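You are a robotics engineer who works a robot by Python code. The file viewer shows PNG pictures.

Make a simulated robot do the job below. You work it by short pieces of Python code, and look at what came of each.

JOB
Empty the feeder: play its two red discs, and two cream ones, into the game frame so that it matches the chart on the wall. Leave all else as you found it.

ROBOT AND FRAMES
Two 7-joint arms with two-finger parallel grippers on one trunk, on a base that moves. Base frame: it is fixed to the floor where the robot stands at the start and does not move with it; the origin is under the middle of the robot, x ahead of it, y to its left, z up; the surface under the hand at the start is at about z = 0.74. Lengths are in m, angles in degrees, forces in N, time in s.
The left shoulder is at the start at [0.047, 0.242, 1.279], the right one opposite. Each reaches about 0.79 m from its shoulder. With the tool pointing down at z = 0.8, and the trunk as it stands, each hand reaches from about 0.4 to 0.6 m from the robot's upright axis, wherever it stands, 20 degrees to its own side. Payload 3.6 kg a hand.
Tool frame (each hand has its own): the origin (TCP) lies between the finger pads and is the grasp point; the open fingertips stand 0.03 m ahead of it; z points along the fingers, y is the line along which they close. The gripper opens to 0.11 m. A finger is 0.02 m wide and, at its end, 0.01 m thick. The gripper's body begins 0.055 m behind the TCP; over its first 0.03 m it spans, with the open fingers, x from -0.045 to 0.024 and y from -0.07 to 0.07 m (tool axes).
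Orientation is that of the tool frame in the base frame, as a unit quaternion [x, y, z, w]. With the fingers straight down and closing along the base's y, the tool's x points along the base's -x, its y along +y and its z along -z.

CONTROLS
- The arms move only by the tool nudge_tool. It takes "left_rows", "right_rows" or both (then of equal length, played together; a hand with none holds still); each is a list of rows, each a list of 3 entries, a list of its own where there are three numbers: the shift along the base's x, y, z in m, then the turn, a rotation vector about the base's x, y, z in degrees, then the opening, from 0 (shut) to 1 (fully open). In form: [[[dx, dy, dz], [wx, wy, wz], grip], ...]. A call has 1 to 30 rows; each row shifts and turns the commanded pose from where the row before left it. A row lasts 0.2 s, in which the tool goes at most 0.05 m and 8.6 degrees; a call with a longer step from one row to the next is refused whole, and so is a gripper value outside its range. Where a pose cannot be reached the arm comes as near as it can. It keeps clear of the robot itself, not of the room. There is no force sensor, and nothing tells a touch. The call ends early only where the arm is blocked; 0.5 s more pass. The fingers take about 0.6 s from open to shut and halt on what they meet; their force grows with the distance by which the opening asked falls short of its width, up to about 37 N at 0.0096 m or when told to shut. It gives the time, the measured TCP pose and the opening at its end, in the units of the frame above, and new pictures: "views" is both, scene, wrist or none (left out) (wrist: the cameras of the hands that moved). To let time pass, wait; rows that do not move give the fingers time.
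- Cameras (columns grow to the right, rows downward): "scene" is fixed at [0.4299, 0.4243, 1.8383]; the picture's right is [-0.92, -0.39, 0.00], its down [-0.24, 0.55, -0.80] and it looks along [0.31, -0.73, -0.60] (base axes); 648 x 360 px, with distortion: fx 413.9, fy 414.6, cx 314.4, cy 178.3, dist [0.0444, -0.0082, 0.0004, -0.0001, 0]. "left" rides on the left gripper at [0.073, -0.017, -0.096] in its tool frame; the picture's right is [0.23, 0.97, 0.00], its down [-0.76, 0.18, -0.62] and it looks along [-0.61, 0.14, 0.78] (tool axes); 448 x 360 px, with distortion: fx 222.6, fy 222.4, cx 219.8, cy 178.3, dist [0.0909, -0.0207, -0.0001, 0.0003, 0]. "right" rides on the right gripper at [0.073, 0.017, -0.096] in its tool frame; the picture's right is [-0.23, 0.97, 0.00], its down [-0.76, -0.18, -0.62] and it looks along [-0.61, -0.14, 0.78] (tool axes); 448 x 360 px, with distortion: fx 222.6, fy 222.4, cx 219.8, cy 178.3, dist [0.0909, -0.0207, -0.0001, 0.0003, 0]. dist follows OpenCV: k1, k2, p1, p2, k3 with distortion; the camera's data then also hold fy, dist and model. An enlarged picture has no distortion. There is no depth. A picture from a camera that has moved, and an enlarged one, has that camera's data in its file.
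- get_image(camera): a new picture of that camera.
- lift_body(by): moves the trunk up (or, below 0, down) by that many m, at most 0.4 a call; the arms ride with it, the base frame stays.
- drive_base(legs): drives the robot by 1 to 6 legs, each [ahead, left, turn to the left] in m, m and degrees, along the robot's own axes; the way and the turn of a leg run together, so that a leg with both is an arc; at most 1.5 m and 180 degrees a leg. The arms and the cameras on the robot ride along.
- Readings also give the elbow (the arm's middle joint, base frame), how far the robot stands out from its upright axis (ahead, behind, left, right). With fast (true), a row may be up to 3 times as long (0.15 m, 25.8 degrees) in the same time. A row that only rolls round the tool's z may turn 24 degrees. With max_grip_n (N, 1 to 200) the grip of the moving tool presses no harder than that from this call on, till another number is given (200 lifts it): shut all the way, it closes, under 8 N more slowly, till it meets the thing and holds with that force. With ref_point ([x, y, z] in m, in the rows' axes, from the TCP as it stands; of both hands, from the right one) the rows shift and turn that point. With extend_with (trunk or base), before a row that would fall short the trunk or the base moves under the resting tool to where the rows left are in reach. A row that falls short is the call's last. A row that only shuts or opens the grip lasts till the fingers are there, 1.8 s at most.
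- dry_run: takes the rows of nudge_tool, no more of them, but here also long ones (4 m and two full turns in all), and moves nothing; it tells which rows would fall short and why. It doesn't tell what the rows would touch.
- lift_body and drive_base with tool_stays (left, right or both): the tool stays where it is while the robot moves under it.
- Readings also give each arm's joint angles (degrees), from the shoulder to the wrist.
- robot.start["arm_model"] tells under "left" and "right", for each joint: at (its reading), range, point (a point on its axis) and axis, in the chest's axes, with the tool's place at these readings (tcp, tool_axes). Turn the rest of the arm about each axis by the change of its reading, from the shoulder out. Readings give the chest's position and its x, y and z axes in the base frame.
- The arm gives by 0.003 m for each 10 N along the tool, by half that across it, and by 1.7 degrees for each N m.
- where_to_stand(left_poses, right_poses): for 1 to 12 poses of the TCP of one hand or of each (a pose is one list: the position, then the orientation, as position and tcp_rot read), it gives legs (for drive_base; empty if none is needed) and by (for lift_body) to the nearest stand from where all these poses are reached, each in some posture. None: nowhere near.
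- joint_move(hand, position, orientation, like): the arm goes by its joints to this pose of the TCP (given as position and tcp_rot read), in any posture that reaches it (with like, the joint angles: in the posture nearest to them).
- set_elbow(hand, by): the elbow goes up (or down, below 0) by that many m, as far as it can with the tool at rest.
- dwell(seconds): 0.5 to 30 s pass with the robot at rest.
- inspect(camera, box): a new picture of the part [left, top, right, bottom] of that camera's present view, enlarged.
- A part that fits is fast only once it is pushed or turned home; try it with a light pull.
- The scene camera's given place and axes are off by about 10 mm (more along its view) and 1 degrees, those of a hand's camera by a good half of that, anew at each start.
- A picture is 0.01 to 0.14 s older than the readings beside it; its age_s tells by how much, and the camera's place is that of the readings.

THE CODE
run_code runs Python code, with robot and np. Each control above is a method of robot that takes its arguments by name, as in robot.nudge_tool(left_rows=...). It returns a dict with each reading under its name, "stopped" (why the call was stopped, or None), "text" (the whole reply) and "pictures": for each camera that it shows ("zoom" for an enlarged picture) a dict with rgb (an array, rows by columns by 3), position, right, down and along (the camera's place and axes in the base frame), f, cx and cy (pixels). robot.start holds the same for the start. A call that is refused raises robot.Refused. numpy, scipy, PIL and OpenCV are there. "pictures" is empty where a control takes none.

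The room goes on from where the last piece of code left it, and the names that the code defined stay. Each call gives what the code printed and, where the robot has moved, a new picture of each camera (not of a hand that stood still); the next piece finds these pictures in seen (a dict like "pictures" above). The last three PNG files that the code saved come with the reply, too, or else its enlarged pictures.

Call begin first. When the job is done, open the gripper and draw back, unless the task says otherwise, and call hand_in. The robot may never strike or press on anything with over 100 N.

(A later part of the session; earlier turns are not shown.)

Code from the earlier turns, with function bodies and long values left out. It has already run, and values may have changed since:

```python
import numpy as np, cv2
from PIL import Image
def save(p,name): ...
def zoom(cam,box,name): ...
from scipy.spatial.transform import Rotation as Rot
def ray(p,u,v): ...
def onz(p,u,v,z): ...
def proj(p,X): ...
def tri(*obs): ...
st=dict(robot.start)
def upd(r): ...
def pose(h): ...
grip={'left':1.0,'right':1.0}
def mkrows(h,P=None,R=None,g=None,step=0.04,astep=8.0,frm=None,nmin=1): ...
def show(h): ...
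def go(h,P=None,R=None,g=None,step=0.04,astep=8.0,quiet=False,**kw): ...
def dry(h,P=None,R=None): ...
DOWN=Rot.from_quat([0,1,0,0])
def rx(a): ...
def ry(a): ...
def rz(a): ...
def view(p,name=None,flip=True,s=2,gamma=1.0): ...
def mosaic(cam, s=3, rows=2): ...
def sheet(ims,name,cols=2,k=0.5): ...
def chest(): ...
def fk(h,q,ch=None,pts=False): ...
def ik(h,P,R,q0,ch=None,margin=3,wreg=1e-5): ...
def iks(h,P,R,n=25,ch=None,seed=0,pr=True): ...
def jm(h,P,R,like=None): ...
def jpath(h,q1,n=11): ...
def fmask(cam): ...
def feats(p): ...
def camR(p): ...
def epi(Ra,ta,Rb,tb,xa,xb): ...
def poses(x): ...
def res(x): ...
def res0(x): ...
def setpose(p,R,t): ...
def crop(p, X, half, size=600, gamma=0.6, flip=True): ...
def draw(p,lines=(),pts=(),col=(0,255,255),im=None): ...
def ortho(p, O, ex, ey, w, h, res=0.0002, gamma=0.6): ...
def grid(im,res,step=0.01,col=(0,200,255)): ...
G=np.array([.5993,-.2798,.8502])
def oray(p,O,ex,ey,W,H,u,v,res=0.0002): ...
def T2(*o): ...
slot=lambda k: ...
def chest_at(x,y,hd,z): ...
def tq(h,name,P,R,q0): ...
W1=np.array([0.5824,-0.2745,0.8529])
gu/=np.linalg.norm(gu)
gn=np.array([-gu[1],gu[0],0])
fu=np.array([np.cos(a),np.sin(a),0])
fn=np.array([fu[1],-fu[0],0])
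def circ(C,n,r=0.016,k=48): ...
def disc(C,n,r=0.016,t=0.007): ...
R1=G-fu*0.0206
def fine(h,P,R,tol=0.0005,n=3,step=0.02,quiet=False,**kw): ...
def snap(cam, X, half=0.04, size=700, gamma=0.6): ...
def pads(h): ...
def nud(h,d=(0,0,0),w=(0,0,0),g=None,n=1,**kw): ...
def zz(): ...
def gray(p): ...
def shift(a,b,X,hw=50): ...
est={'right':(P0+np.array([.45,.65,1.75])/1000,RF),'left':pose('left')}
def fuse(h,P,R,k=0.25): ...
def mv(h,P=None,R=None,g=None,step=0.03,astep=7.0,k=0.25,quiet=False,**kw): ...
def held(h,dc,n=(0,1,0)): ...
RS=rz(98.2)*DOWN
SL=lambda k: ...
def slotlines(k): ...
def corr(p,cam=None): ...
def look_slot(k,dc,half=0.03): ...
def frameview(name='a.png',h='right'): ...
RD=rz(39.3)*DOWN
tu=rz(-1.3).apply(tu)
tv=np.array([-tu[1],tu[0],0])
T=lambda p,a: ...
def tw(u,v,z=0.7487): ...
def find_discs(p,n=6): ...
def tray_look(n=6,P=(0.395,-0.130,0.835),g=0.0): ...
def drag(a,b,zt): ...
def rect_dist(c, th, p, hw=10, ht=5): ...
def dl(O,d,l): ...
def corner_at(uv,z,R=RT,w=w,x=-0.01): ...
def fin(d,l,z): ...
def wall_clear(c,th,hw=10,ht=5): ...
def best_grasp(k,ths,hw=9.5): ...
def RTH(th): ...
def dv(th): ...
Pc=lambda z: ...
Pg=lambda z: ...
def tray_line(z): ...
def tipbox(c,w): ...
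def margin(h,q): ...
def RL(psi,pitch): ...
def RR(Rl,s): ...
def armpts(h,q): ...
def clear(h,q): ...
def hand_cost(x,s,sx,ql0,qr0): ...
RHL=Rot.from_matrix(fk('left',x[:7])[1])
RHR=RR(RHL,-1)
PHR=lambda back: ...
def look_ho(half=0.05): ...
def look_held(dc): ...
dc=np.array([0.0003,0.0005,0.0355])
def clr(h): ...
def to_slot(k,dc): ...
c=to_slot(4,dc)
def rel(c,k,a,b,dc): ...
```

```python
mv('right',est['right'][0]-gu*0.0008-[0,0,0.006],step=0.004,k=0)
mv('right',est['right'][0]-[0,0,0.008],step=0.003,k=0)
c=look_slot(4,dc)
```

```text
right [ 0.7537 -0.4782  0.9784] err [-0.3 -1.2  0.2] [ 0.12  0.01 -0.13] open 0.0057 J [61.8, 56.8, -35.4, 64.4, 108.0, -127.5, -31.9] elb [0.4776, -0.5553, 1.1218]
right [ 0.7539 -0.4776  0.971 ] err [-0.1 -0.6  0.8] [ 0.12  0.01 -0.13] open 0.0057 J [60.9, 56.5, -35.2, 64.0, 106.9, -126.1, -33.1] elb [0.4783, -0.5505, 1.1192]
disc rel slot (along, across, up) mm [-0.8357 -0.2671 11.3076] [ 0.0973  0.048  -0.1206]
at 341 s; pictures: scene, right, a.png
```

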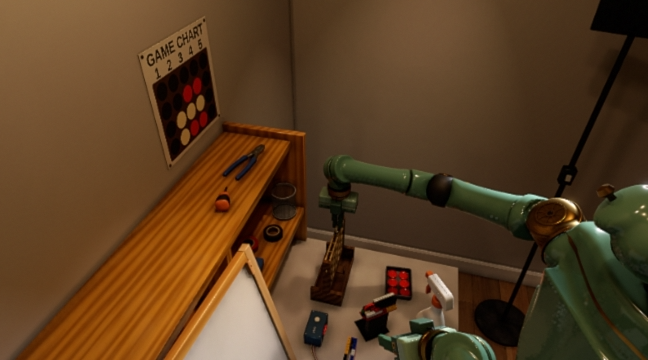

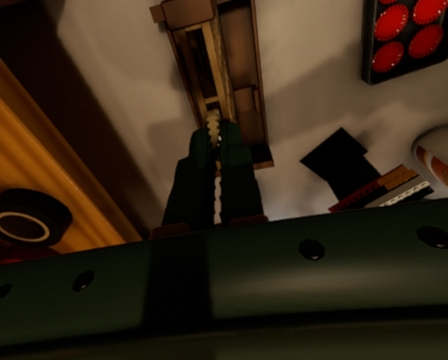

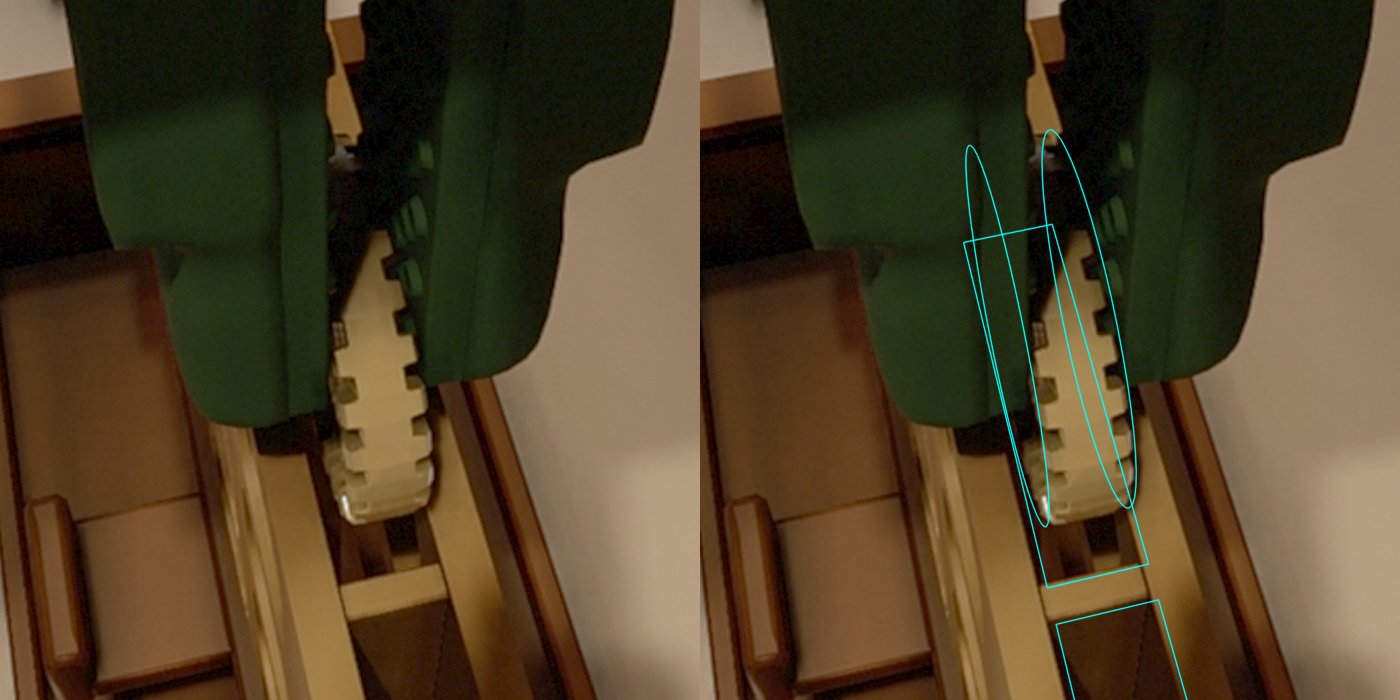

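```python
rel(c,4,(340,587),(440,564),dc)
mv('right',est['right'][0]+gu*0.0003-gn*0.0002-[0,0,0.010],step=0.003,k=0)
c=look_slot(4,dc)
```

```text
disc rel seen slot mm: along -0.69 across 0.34 up 11.3
right [ 0.7543 -0.4782  0.959 ] err [ 0.5 -0.9 -1.2] [ 0.12  0.01 -0.13] open 0.0057 J [59.7, 56.1, -34.9, 63.6, 105.3, -124.2, -34.5] elb [0.4745, -0.5508, 1.1104]
disc rel slot (along, across, up) mm [ 0.5837 -1.097   1.7933] [ 0.0875  0.062  -0.1314]
at 342 s; pictures: scene, right, a.png
```

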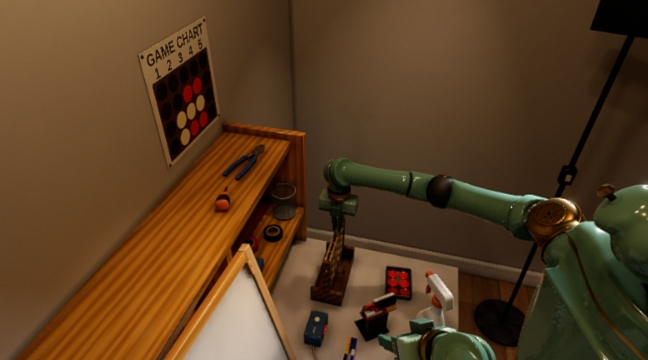

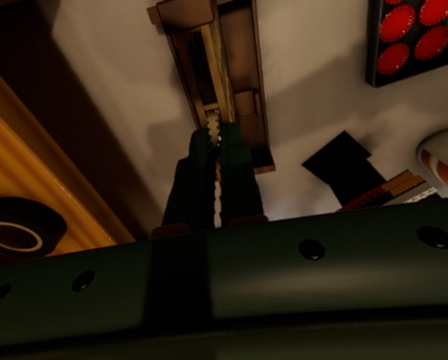

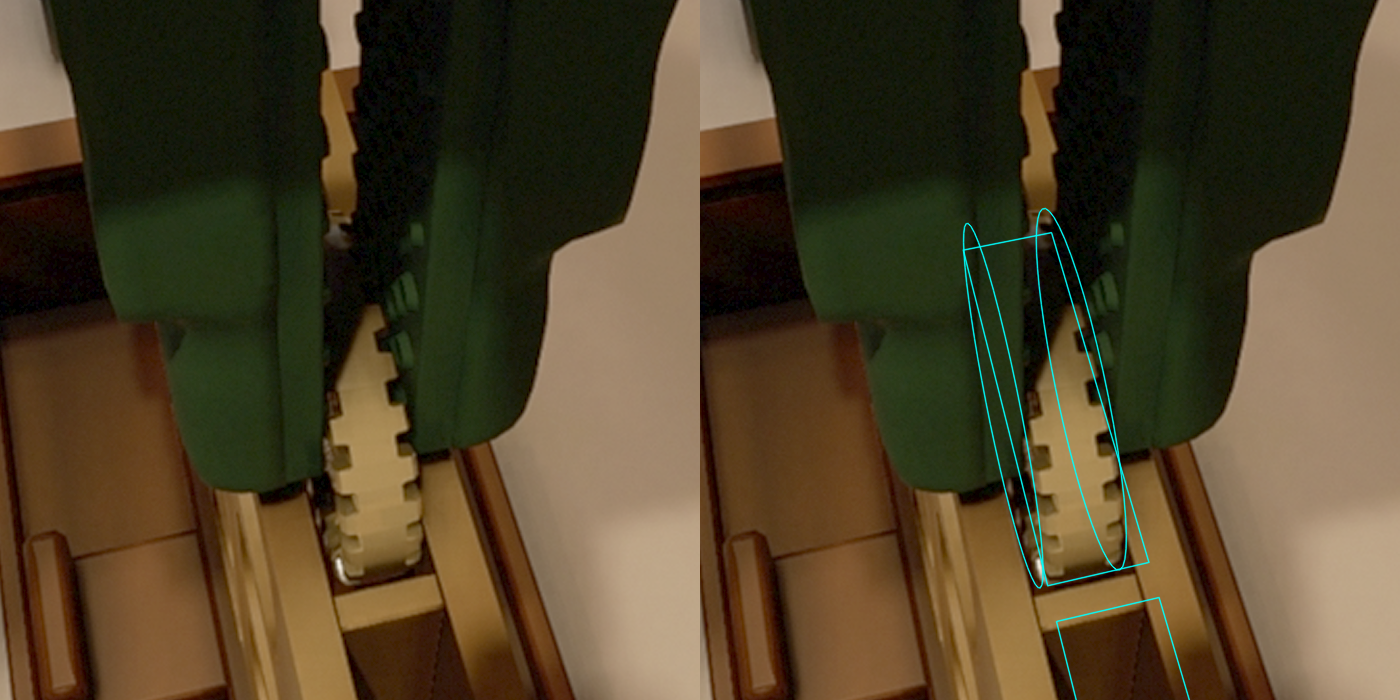

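```python
nud('right',g=0.2); upd(robot.dwell(seconds=1.0))
mv('right',est['right'][0]+[0,0,0.07],quiet=True)
mv('right',[0.62,-0.41,1.06],rz(40)*ry(-10)*DOWN); clr('right')
m=frameview('b.png')
RF1=Rot.from_rotvec(np.array([-fu[1],fu[0],0])*np.radians(15))*rz(47.1)*DOWN; print(RF1.apply([0,0,1])@fu,RF1.apply([0,1,0])@fn)
dc=np.array([0,0,0.0388]); PF=R1-RF1.apply(dc)
mv('right',PF+[0,0,0.14],RF1,g=0.165); clr('right')
mv('right',PF+[0,0,0.07],RF1); clr('right')
mv('right',PF+[0,0,0.022],RF1,step=0.01); clr('right')
c=snap('right',R1+[0,0,.015],0.035); sheet([c['rgb'],draw(c,disc(R1,fn)+tipbox(c,st['right_opening']),pts=[G,W1])],'a.png',2,1)
```

```text
right [ 0.6194 -0.4099  1.0591] err [-0.6  0.1 -0.9] [-0.21  0.27  0.14] open 0.0216 J [61.9, 82.0, -44.4, 114.1, 124.5, -112.5, 51.5] elb [0.4088, -0.6441, 1.193]
right clear [0.131 0.135 0.224 0.119 0.252 0.181 0.172]
-0.2588190451025208 -1.0000000000000002
right [ 0.5926 -0.2879  1.0278] err [ 0.5 -0.4  0.3] [-0.01 -0.21  0.  ] open 0.0179 J [89.3, 53.1, -78.8, 101.2, 146.8, -140.1, 80.8] elb [0.5099, -0.5182, 1.1841]
right clear [0.089 0.099 0.107 0.128 0.219 0.044 0.168]
right [ 0.592  -0.2878  0.9573] err [-0.1 -0.3 -0.2] [-0.2   0.2  -0.02] open 0.0179 J [77.5, 51.5, -75.3, 99.1, 132.9, -132.6, 73.4] elb [0.5045, -0.512, 1.14]
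right clear [0.069 0.029 0.078 0.094 0.149 0.04  0.167]
right [ 0.5932 -0.2867  0.9085] err [ 1.1  0.8 -1. ] [-0.14  0.35 -0.04] open 0.0179 J [68.7, 49.6, -71.4, 96.3, 123.4, -128.3, 68.4] elb [0.4961, -0.5089, 1.1101]
right clear [ 0.047 -0.019  0.039  0.062  0.101  0.04   0.168]
at 354 s; pictures: scene, right, b.png, a.png
```

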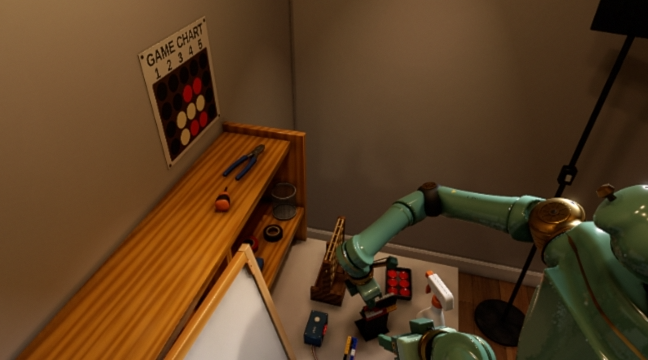

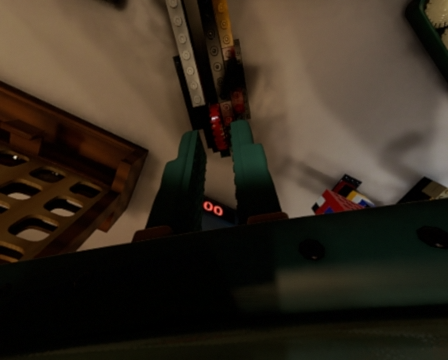

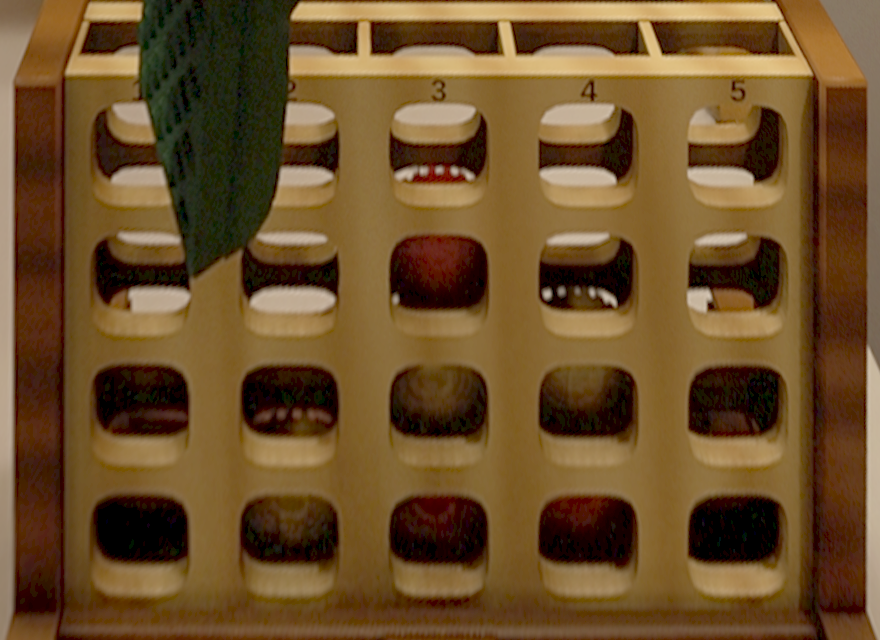

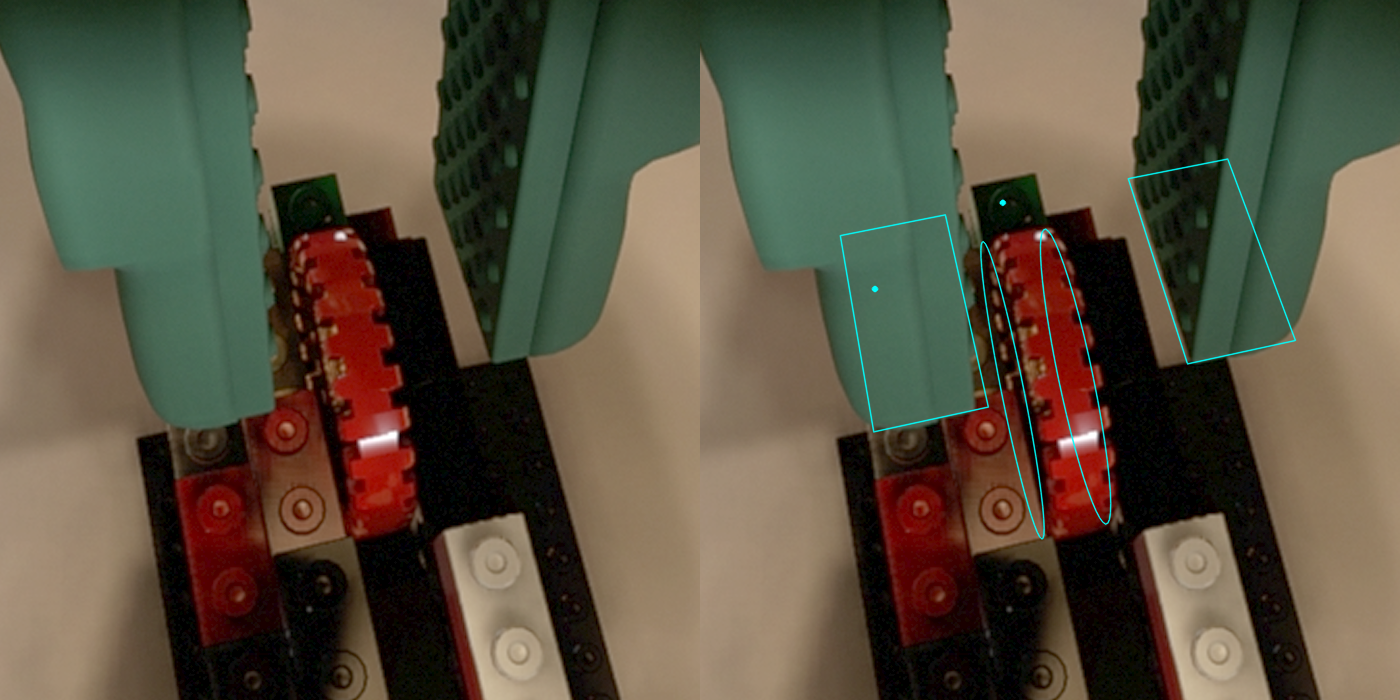

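```python
off=(R1+fn*0.0008-(c['tcp']+c['rot'].apply(dc)))@fn; print(off, c['tcp']-est['right'][0])
mv('right',est['right'][0]+fn*(off+0.0004)-[0,0,0.012],step=0.004,k=0)
P=est['right'][0].copy(); P[2]=PF[2]; mv('right',P,step=0.002,k=0); clr('right')
c=snap('right',R1+[0,0,.012],0.03); print(c['rot'].inv().apply(R1-c['tcp'])); sheet([c['rgb'],draw(c,disc(R1,fn)+tipbox(c,st['right_opening']),pts=[G,W1])],'a.png',2,1)
```

```text
0.00013995079256109627 [ 0.0003 -0.0005  0.0002]
right [ 0.5932 -0.286   0.8976] err [0.4 1.7 0.4] [-0.1   0.26 -0.03] open 0.0179 J [67.0, 49.0, -70.9, 95.3, 121.0, -126.9, 66.7] elb [0.4943, -0.5093, 1.1056]
right [ 0.5929 -0.2881  0.8867] err [ 0.1 -0.4 -0.8] [-0.1   0.26 -0.03] open 0.0179 J [65.6, 48.6, -70.6, 94.3, 119.0, -125.6, 65.3] elb [0.495, -0.5071, 1.0993]
right clear [ 0.045 -0.03   0.027  0.051  0.078  0.04   0.167]
[0.0025 0.001  0.0395]
at 358 s; pictures: scene, right, a.png
```

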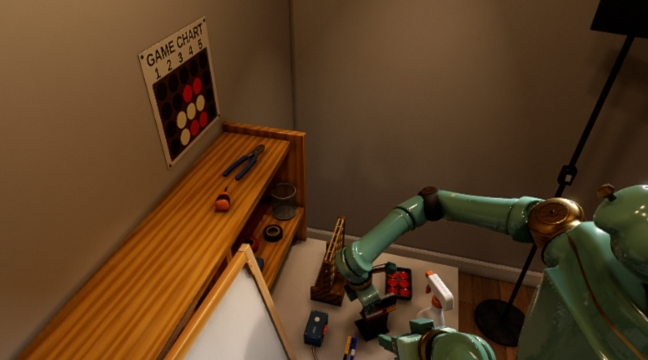

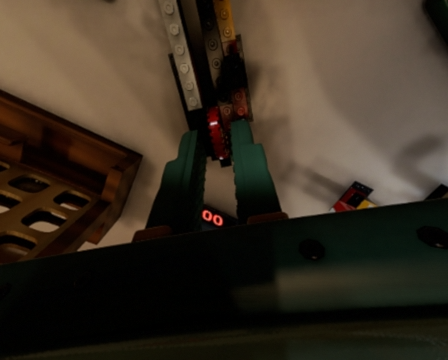

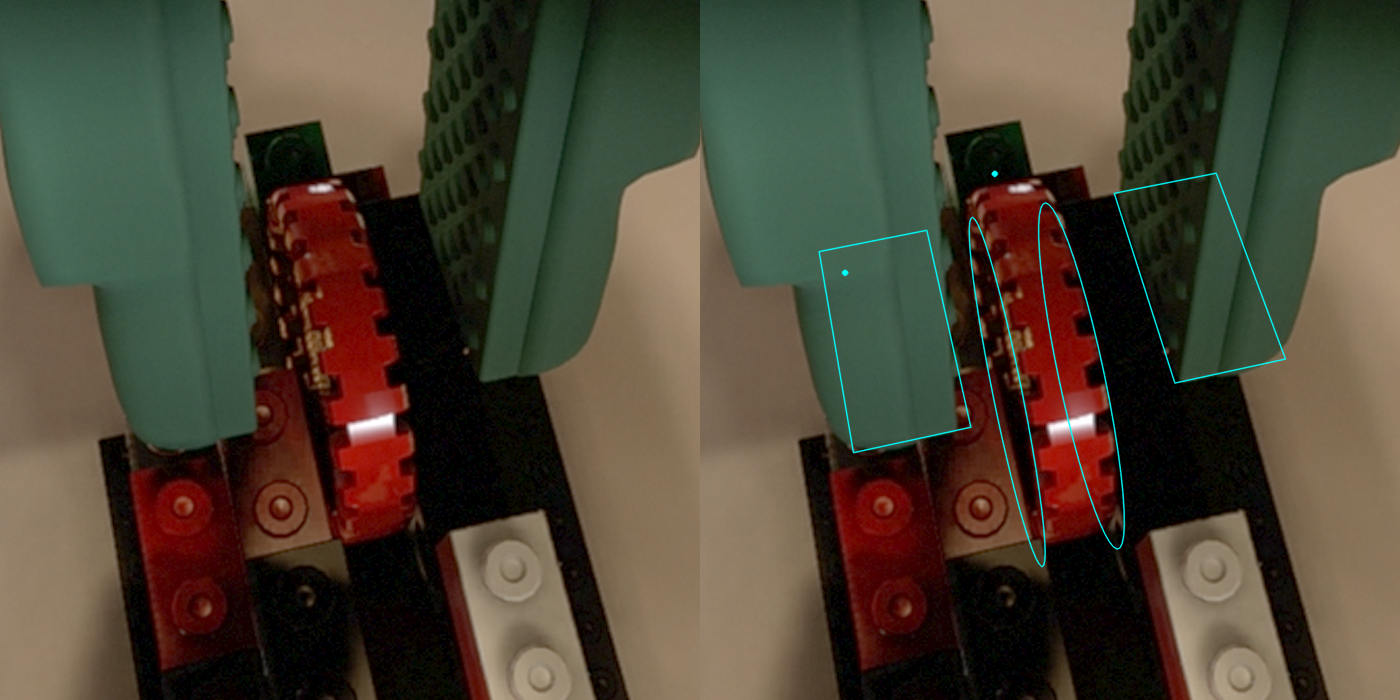

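```python
nud('right',g=0.0,max_grip_n=15); upd(robot.dwell(seconds=1.0)); print(st['right_opening'])
mv('right',est['right'][0]+[0,0,.03],step=0.005,k=0)
mv('right',est['right'][0]+[0,0,.06],step=0.015)
dc=np.array([0.0003,0.0005,0.0388])
p,r=pose('right'); cr=snap('right',p+r.apply(dc),0.03); X=cr['tcp']+cr['rot'].apply(dc); n=cr['rot'].apply([0,1,0])
cl=snap('left',X,0.05); sheet([draw(cr,disc(X,n)),draw(cl,disc(X,n)+tipbox(cr,st['right_opening']))],'a.png',2,1)
```

```text
0.0055
right [ 0.5914 -0.2885  0.9177] err [-1.4 -0.8  0.2] [-0.01  0.06 -0.02] open 0.0054 J [70.2, 50.3, -72.2, 97.1, 124.6, -128.6, 68.9] elb [0.4977, -0.5124, 1.1167]
right [ 0.5915 -0.2885  0.9774] err [-1.3 -0.8 -0.1] [-0.01  0.06 -0.02] open 0.0054 J [80.6, 52.3, -76.2, 100.1, 136.3, -134.3, 75.1] elb [0.5038, -0.5174, 1.158]
at 364 s; pictures: scene, right, a.png
```

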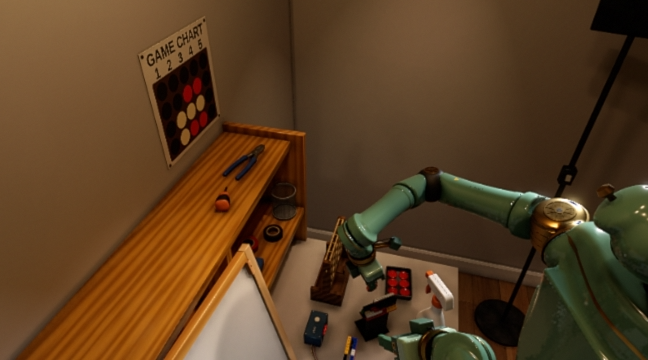

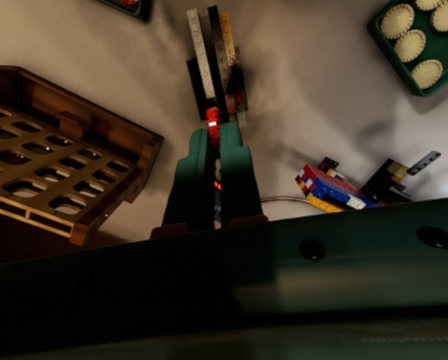

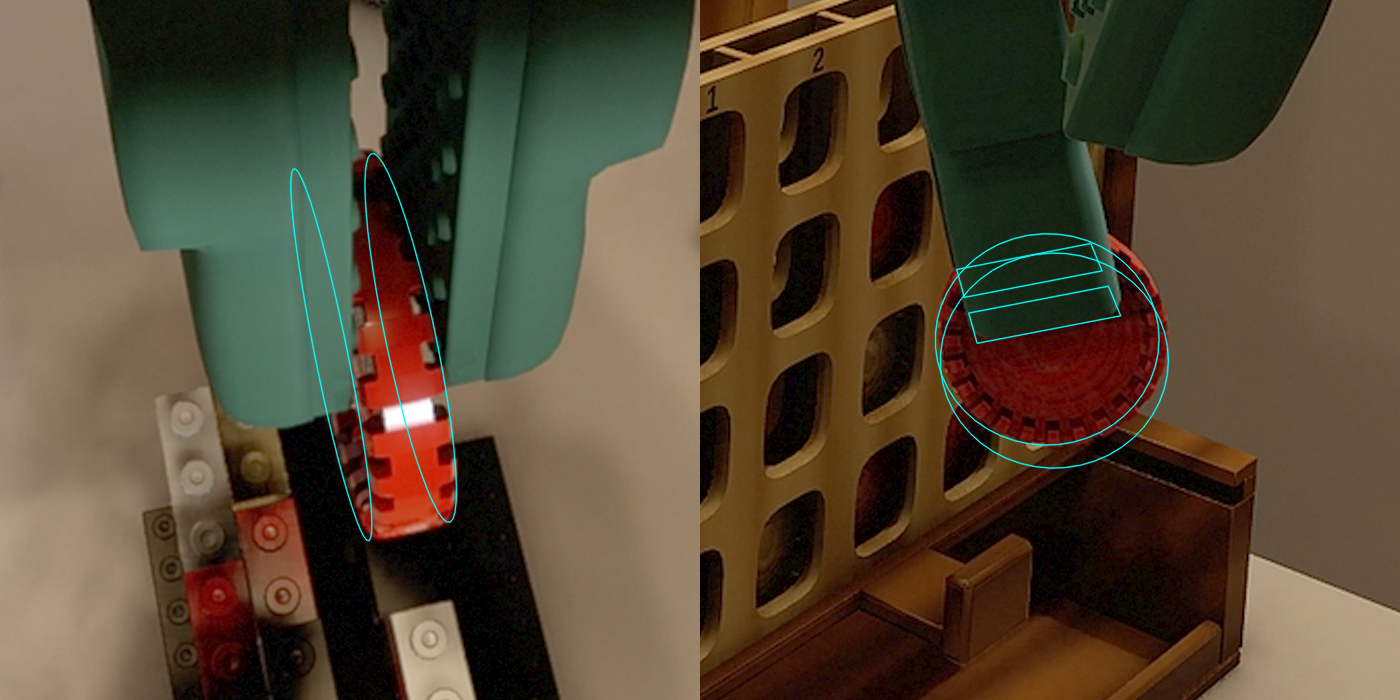

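```python
dc=np.array([0.001,0.0005,0.0375])
mv('right',[0.61,-0.32,1.07],rz(55)*DOWN,quiet=True)
c=to_slot(4,dc)
```

```text
right [ 0.68   -0.4187  1.0787] err [ 0.   1.3 -1.3] [ 0.08  0.09 -0.09] open 0.0054 J [74.2, 66.6, -47.6, 91.0, 138.1, -144.2, 3.4] elb [0.4658, -0.5876, 1.1695]
right clear [0.159 0.166 0.242 0.104 0.268 0.174 0.104]
right [ 0.7548 -0.4775  1.0189] err [ 0.5 -0.4 -1. ] [ 0.08  0.09 -0.09] open 0.0054 J [67.4, 57.0, -36.0, 64.5, 114.3, -137.0, -25.6] elb [0.4851, -0.5513, 1.1393]
right [ 0.7559 -0.4763  0.9856] err [ 1.6  0.8 -0.3] [ 0.08  0.09 -0.09] open 0.0054 J [62.6, 56.3, -34.2, 64.1, 108.9, -130.4, -30.6] elb [0.478, -0.5499, 1.1235]
disc rel slot (along, across, up) mm [ 0.4556  1.5731 24.9832] [ 0.0893  0.1618 -0.1786]
at 373 s; pictures: scene, right, a.png
```

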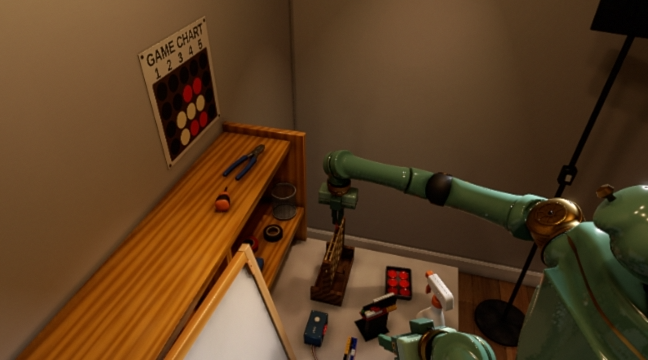

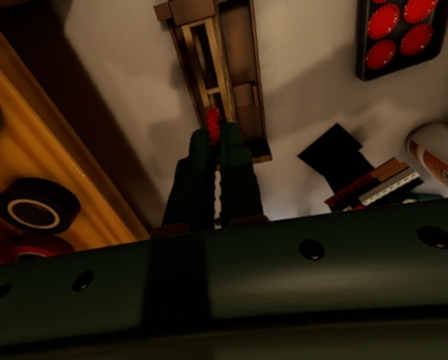

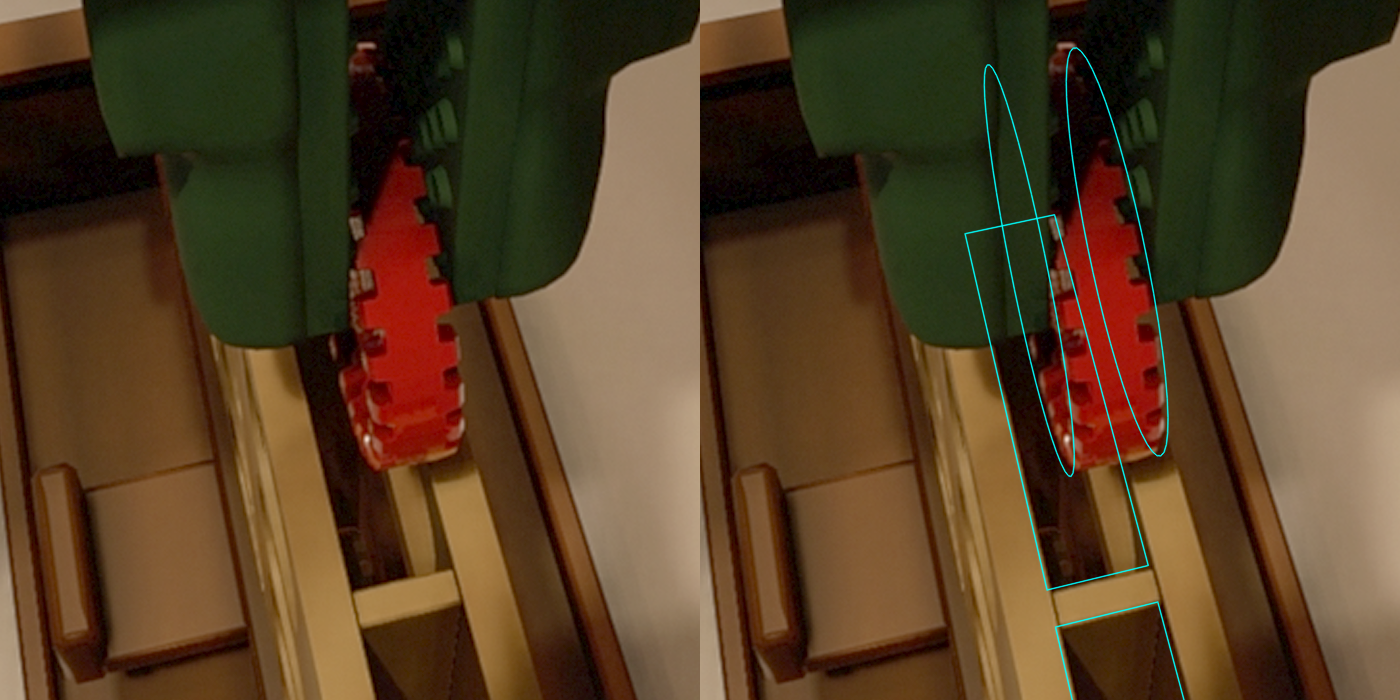

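```python
d=rel(c,4,(353,592),(453,569),dc)
mv('right',est['right'][0]-gn*(d@gn)-gu*(d@gu-0.0003)-[0,0,0.005],step=0.004,k=0)
c=look_slot(4,dc); Image.open('a.png').save('b.png')
mv('right',est['right'][0]-[0,0,0.008],step=0.003,k=0)
c=look_slot(4,dc)
```

```text
disc rel seen slot mm: along 0.08 across 1.17 up 25.0
right [ 0.753  -0.4771  0.9811] err [-0.6  0.2  0.3] [ 0.06  0.06 -0.06] open 0.0054 J [61.7, 56.4, -34.1, 64.5, 108.4, -129.5, -31.0] elb [0.4784, -0.5524, 1.1186]
disc rel slot (along, across, up) mm [-0.3561 -0.1262 20.2966] [ 0.0267  0.2195 -0.1293]
right [ 0.7531 -0.477   0.9729] err [-0.5  0.3  0.1] [ 0.06  0.06 -0.06] open 0.0054 J [60.7, 56.2, -33.8, 64.4, 107.3, -128.1, -32.0] elb [0.4773, -0.554, 1.1137]
disc rel slot (along, across, up) mm [ 0.5174 -1.3424 13.3915] [ 0.093   0.1313 -0.0637]
at 377 s; pictures: scene, right, b.png, a.png
```

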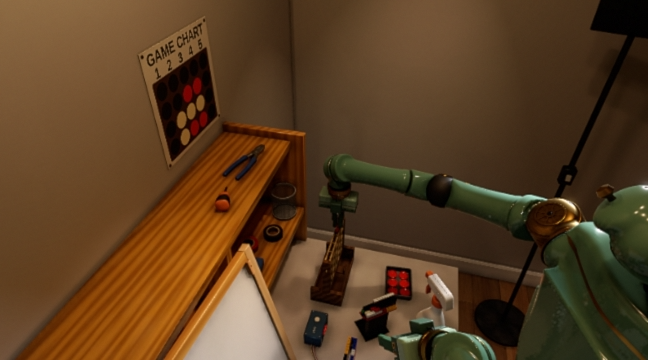

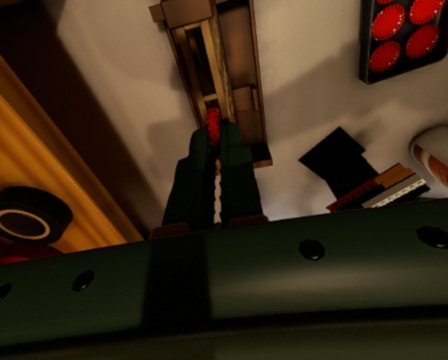

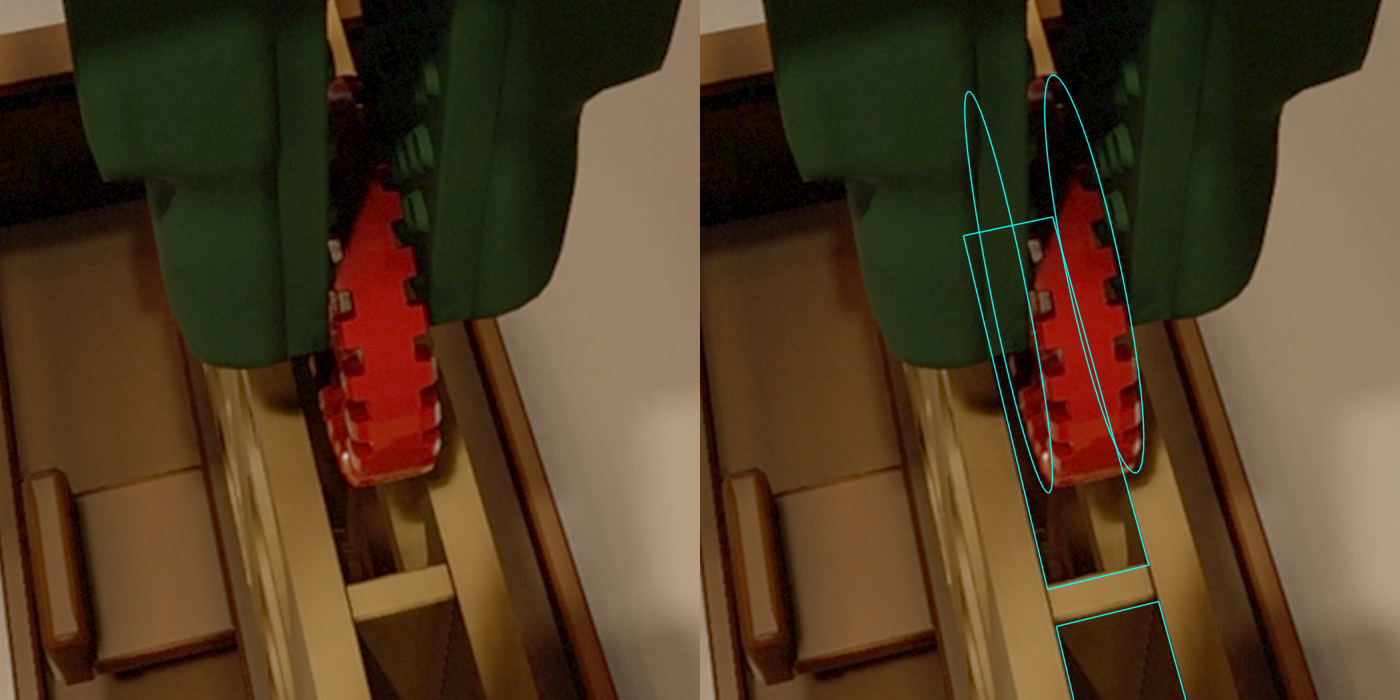

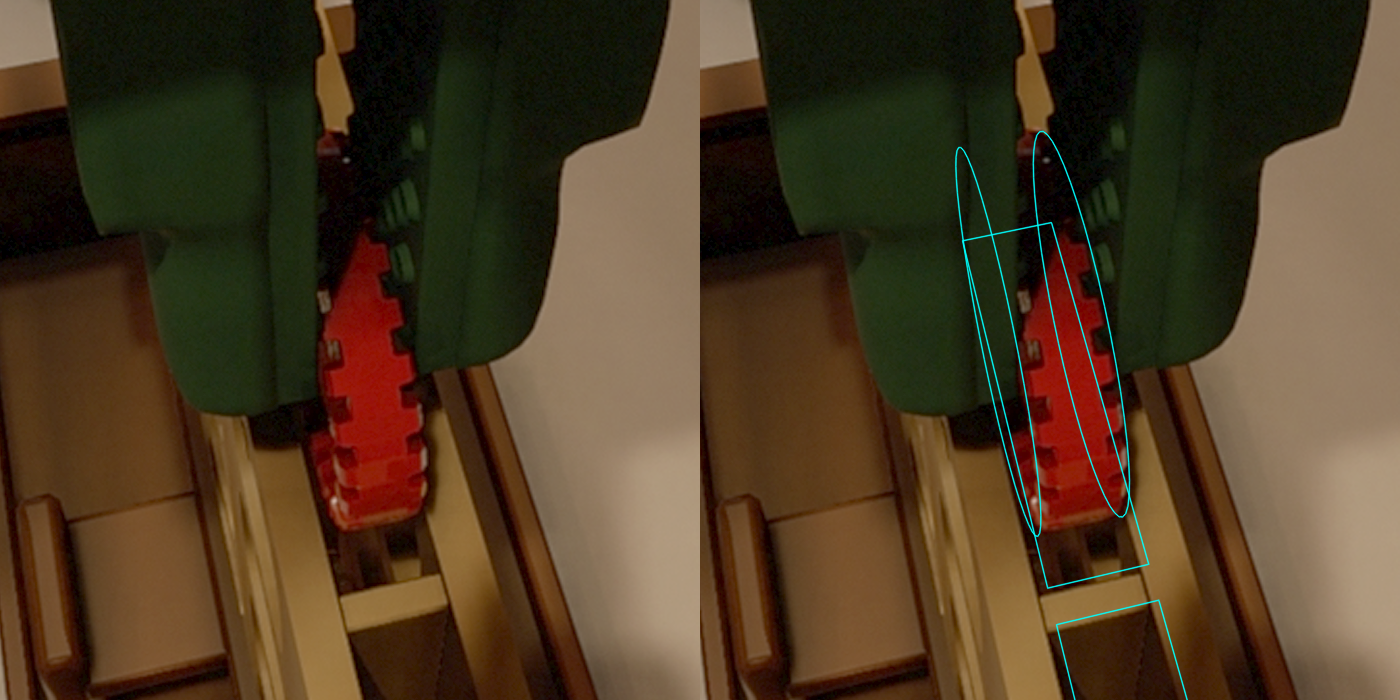

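```python
d=rel(c,4,(340,597),(441,574),dc)
mv('right',est['right'][0]-gn*(d@gn)*0.7-[0,0,0.012],step=0.003,k=0)
c=look_slot(4,dc)
```

```text
disc rel seen slot mm: along -0.13 across -0.55 up 13.4
right [ 0.7545 -0.4768  0.9611] err [0.5 0.4 0.3] [ 0.06  0.06 -0.06] open 0.0054 J [59.5, 55.6, -33.5, 63.6, 105.2, -125.8, -33.9] elb [0.4775, -0.5517, 1.1106]
disc rel slot (along, across, up) mm [-1.9937 -0.5294  0.5898] [ 0.0942  0.1612 -0.0752]
at 379 s; pictures: scene, right, a.png
```

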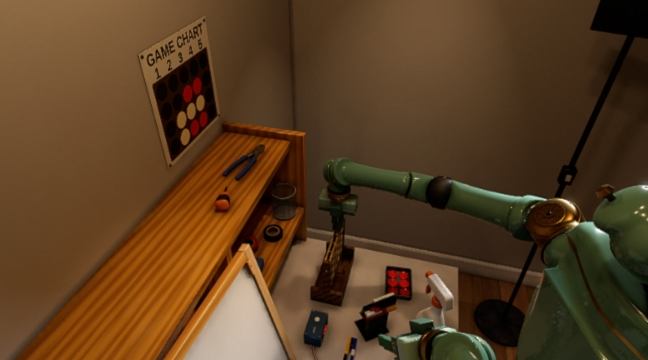

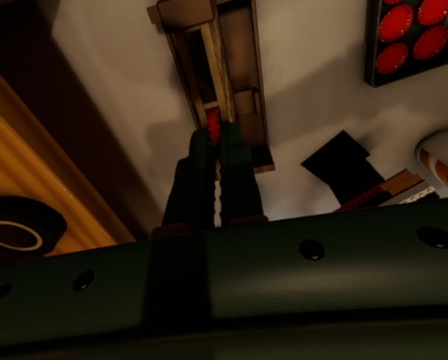

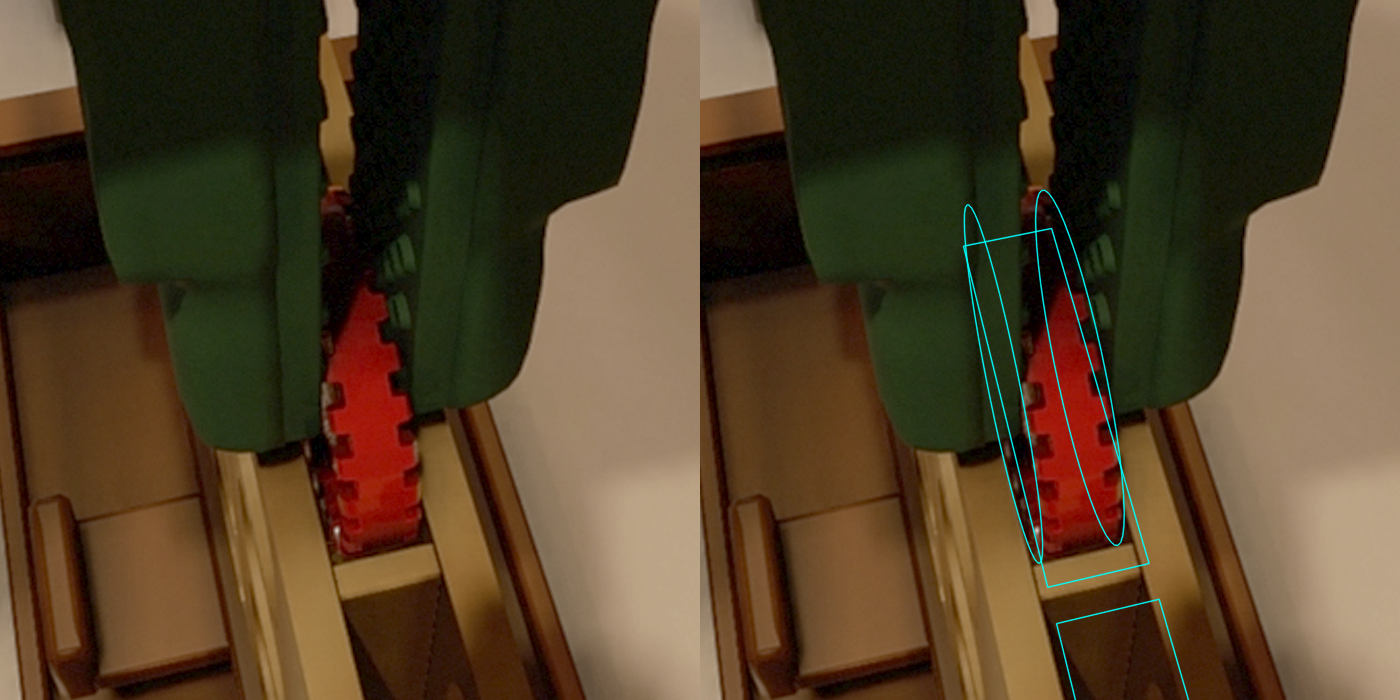

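```python
nud('right',g=0.24); upd(robot.dwell(seconds=1.0))
mv('right',est['right'][0]+[0,0,0.07],quiet=True)
mv('right',[0.62,-0.41,1.07],rz(45)*ry(-10)*DOWN); clr('right')
m=frameview('b.png')
dry('left',[0.41,-0.06,1.0],RD)
mv('left',[0.41,-0.06,1.0],RD,g=0.9); clr('left')
mv('left',[0.39,-0.10,0.88],RD,k=0.3); clr('left')
L5=tray_look(n=5,P=(0.385,-0.110,0.835),g=0.9)
```

```text
right [ 0.6193 -0.4113  1.0711] err [-0.7 -1.3  1.1] [-0.27 -0.04 -0.07] open 0.0268 J [62.9, 81.8, -43.0, 113.5, 127.2, -115.1, 47.9] elb [0.4099, -0.6447, 1.1907]
right clear [0.133 0.144 0.229 0.126 0.261 0.185 0.172]
every row is in reach
left [ 0.4099 -0.0608  1.0001] err [-0.1 -0.8  0.1] [-0.12  0.32 -0.15] open 0.099 J [104.4, 10.0, -99.9, 106.8, -114.3, 95.5, -99.0] elb [0.2891, 0.1983, 1.2415]
left clear [0.134 0.211 0.121 0.36  0.19  0.219 0.369]
left [ 0.3896 -0.1005  0.8801] err [-0.4 -0.5  0.1] [-0.12  0.32 -0.15] open 0.099 J [89.8, 2.6, -108.7, 102.3, -126.9, 87.1, -88.8] elb [0.3048, 0.1633, 1.1599]
left clear [0.071 0.136 0.091 0.323 0.071 0.237 0.387]
[(-51.2, 23.0, 0.9), (-12.6, -23.8, 1.0), (-8.4, 19.0, 0.9), (19.6, -22.8, 1.0), (23.8, 14.2, 0.9)]
at 392 s; pictures: scene, right, left, b.png, a.png
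```

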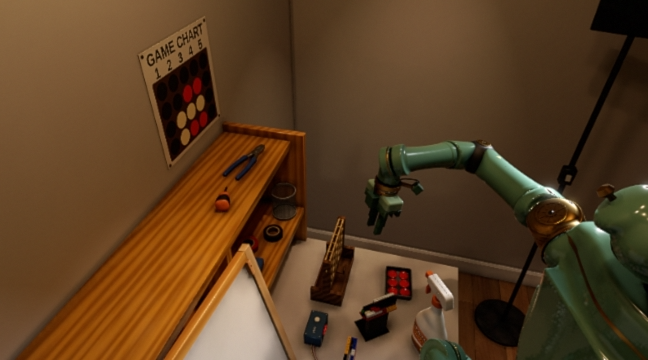

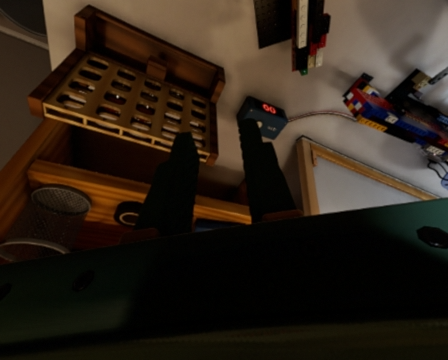

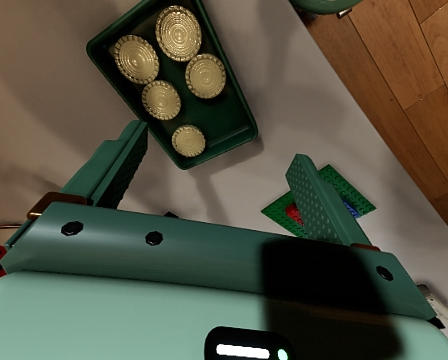

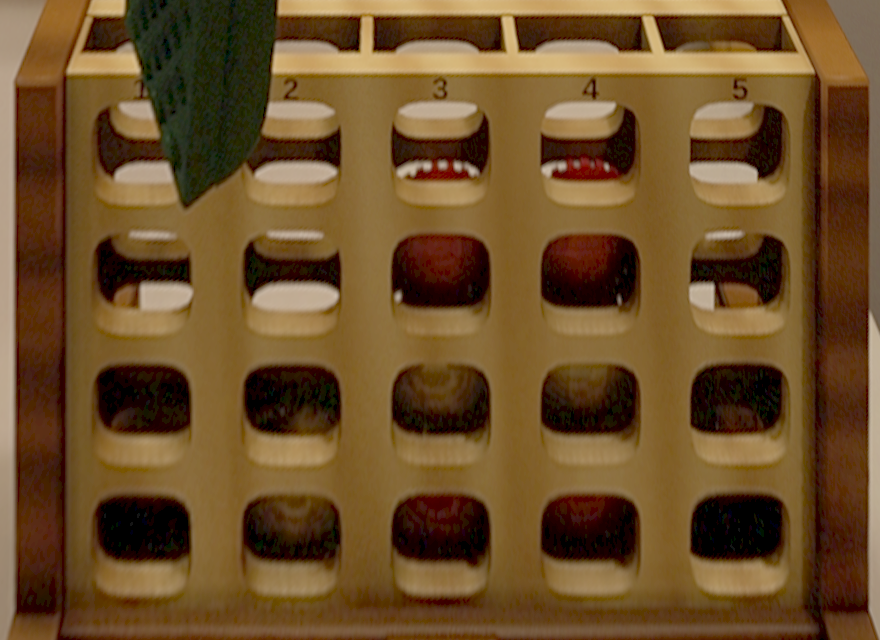

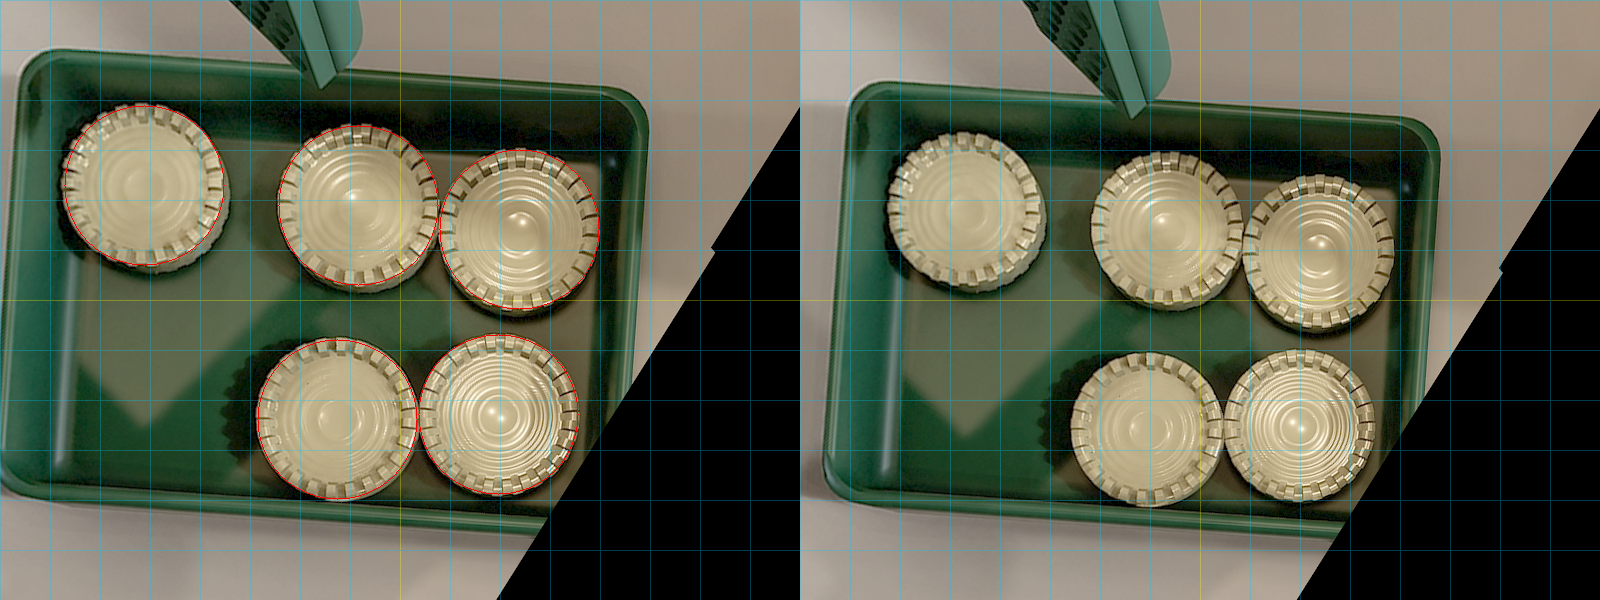

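```python
O=np.array([-51.2,23.0]); th=85.8; w0=0.063
Pc=lambda z:tw(*(O-(5+w0*500)*dv(th)),z)
mv('left',Pc(0.82),RTH(th),g=w0/0.11,k=0.2,max_grip_n=200); upd(robot.dwell(seconds=0.6)); clr('left')
mv('left',Pc(0.795),step=0.008,k=0.2)
mv('left',Pc(0.785),step=0.004,k=0.2)
ca=snap('left',tw(*(O-33*dv(th))),0.06)
mv('left',Pc(0.7792),step=0.002,k=0)
dd=-(tu*dv(th)[0]+tv*dv(th)[1])*0.008; rows=[]
for i in range(1,8): rows+= [[(dd/14).tolist(),[0,0,0],(w0-0.0035*i)/0.11]]*2
upd(robot.nudge_tool(left_rows=rows,max_grip_n=15)); grip['left']=(w0-0.0245)/0.11; est['left']=(est['left'][0]+dd,est['left'][1])
upd(robot.dwell(seconds=0.6)); print(st['left_opening'])
cb_=snap('left',tw(*(O-33*dv(th))),0.06); sheet([ca['rgb'],cb_['rgb']],'b.png',2,1)
mv('left',est['left'][0]+[0,0,0.004],step=0.001,k=0,quiet=True)
mv('left',est['left'][0]-tv*0.002,k=0,quiet=True)
mv('left',est['left'][0]+[0,0,0.03],step=0.008,k=0,quiet=True)
L5=tray_look(n=5,P=(0.385,-0.110,0.835),g=0.9)
```

```text
left [ 0.3871 -0.1026  0.8194] err [-0.1  1.5 -0.6] [0.25 0.06 0.08] open 0.0628 J [77.4, 2.7, -107.3, 96.3, -139.0, 89.9, -51.8] elb [0.2881, 0.1525, 1.0956]
left clear [0.047 0.108 0.082 0.327 0.01  0.232 0.382]
left [ 0.3871 -0.1049  0.795 ] err [-0.1 -0.8  0. ] [0.2  0.05 0.07] open 0.0628 J [74.7, 2.0, -108.8, 92.9, -140.0, 87.2, -52.1] elb [0.2841, 0.1466, 1.0786]
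left [ 0.386  -0.1042  0.7865] err [-1.2 -0.1  1.5] [0.16 0.04 0.05] open 0.0628 J [73.7, 1.7, -109.3, 91.6, -140.4, 86.3, -52.2] elb [0.2821, 0.1457, 1.0785]
left [ 0.3883 -0.1046  0.7806] err [ 1.1 -0.5  1.4] [ 0.04 -0.04  0.04] open 0.0632 J [73.1, 1.6, -109.5, 90.8, -140.8, 85.6, -52.1] elb [0.28, 0.146, 1.0724]
0.0388
[(-51.4, 5.0, 1.0), (-11.8, -24.6, 1.0), (-7.6, 17.4, 0.9), (20.4, -25.0, 1.0), (24.4, 11.4, 0.9)]
at 411 s; pictures: scene, b.png, a.png
```

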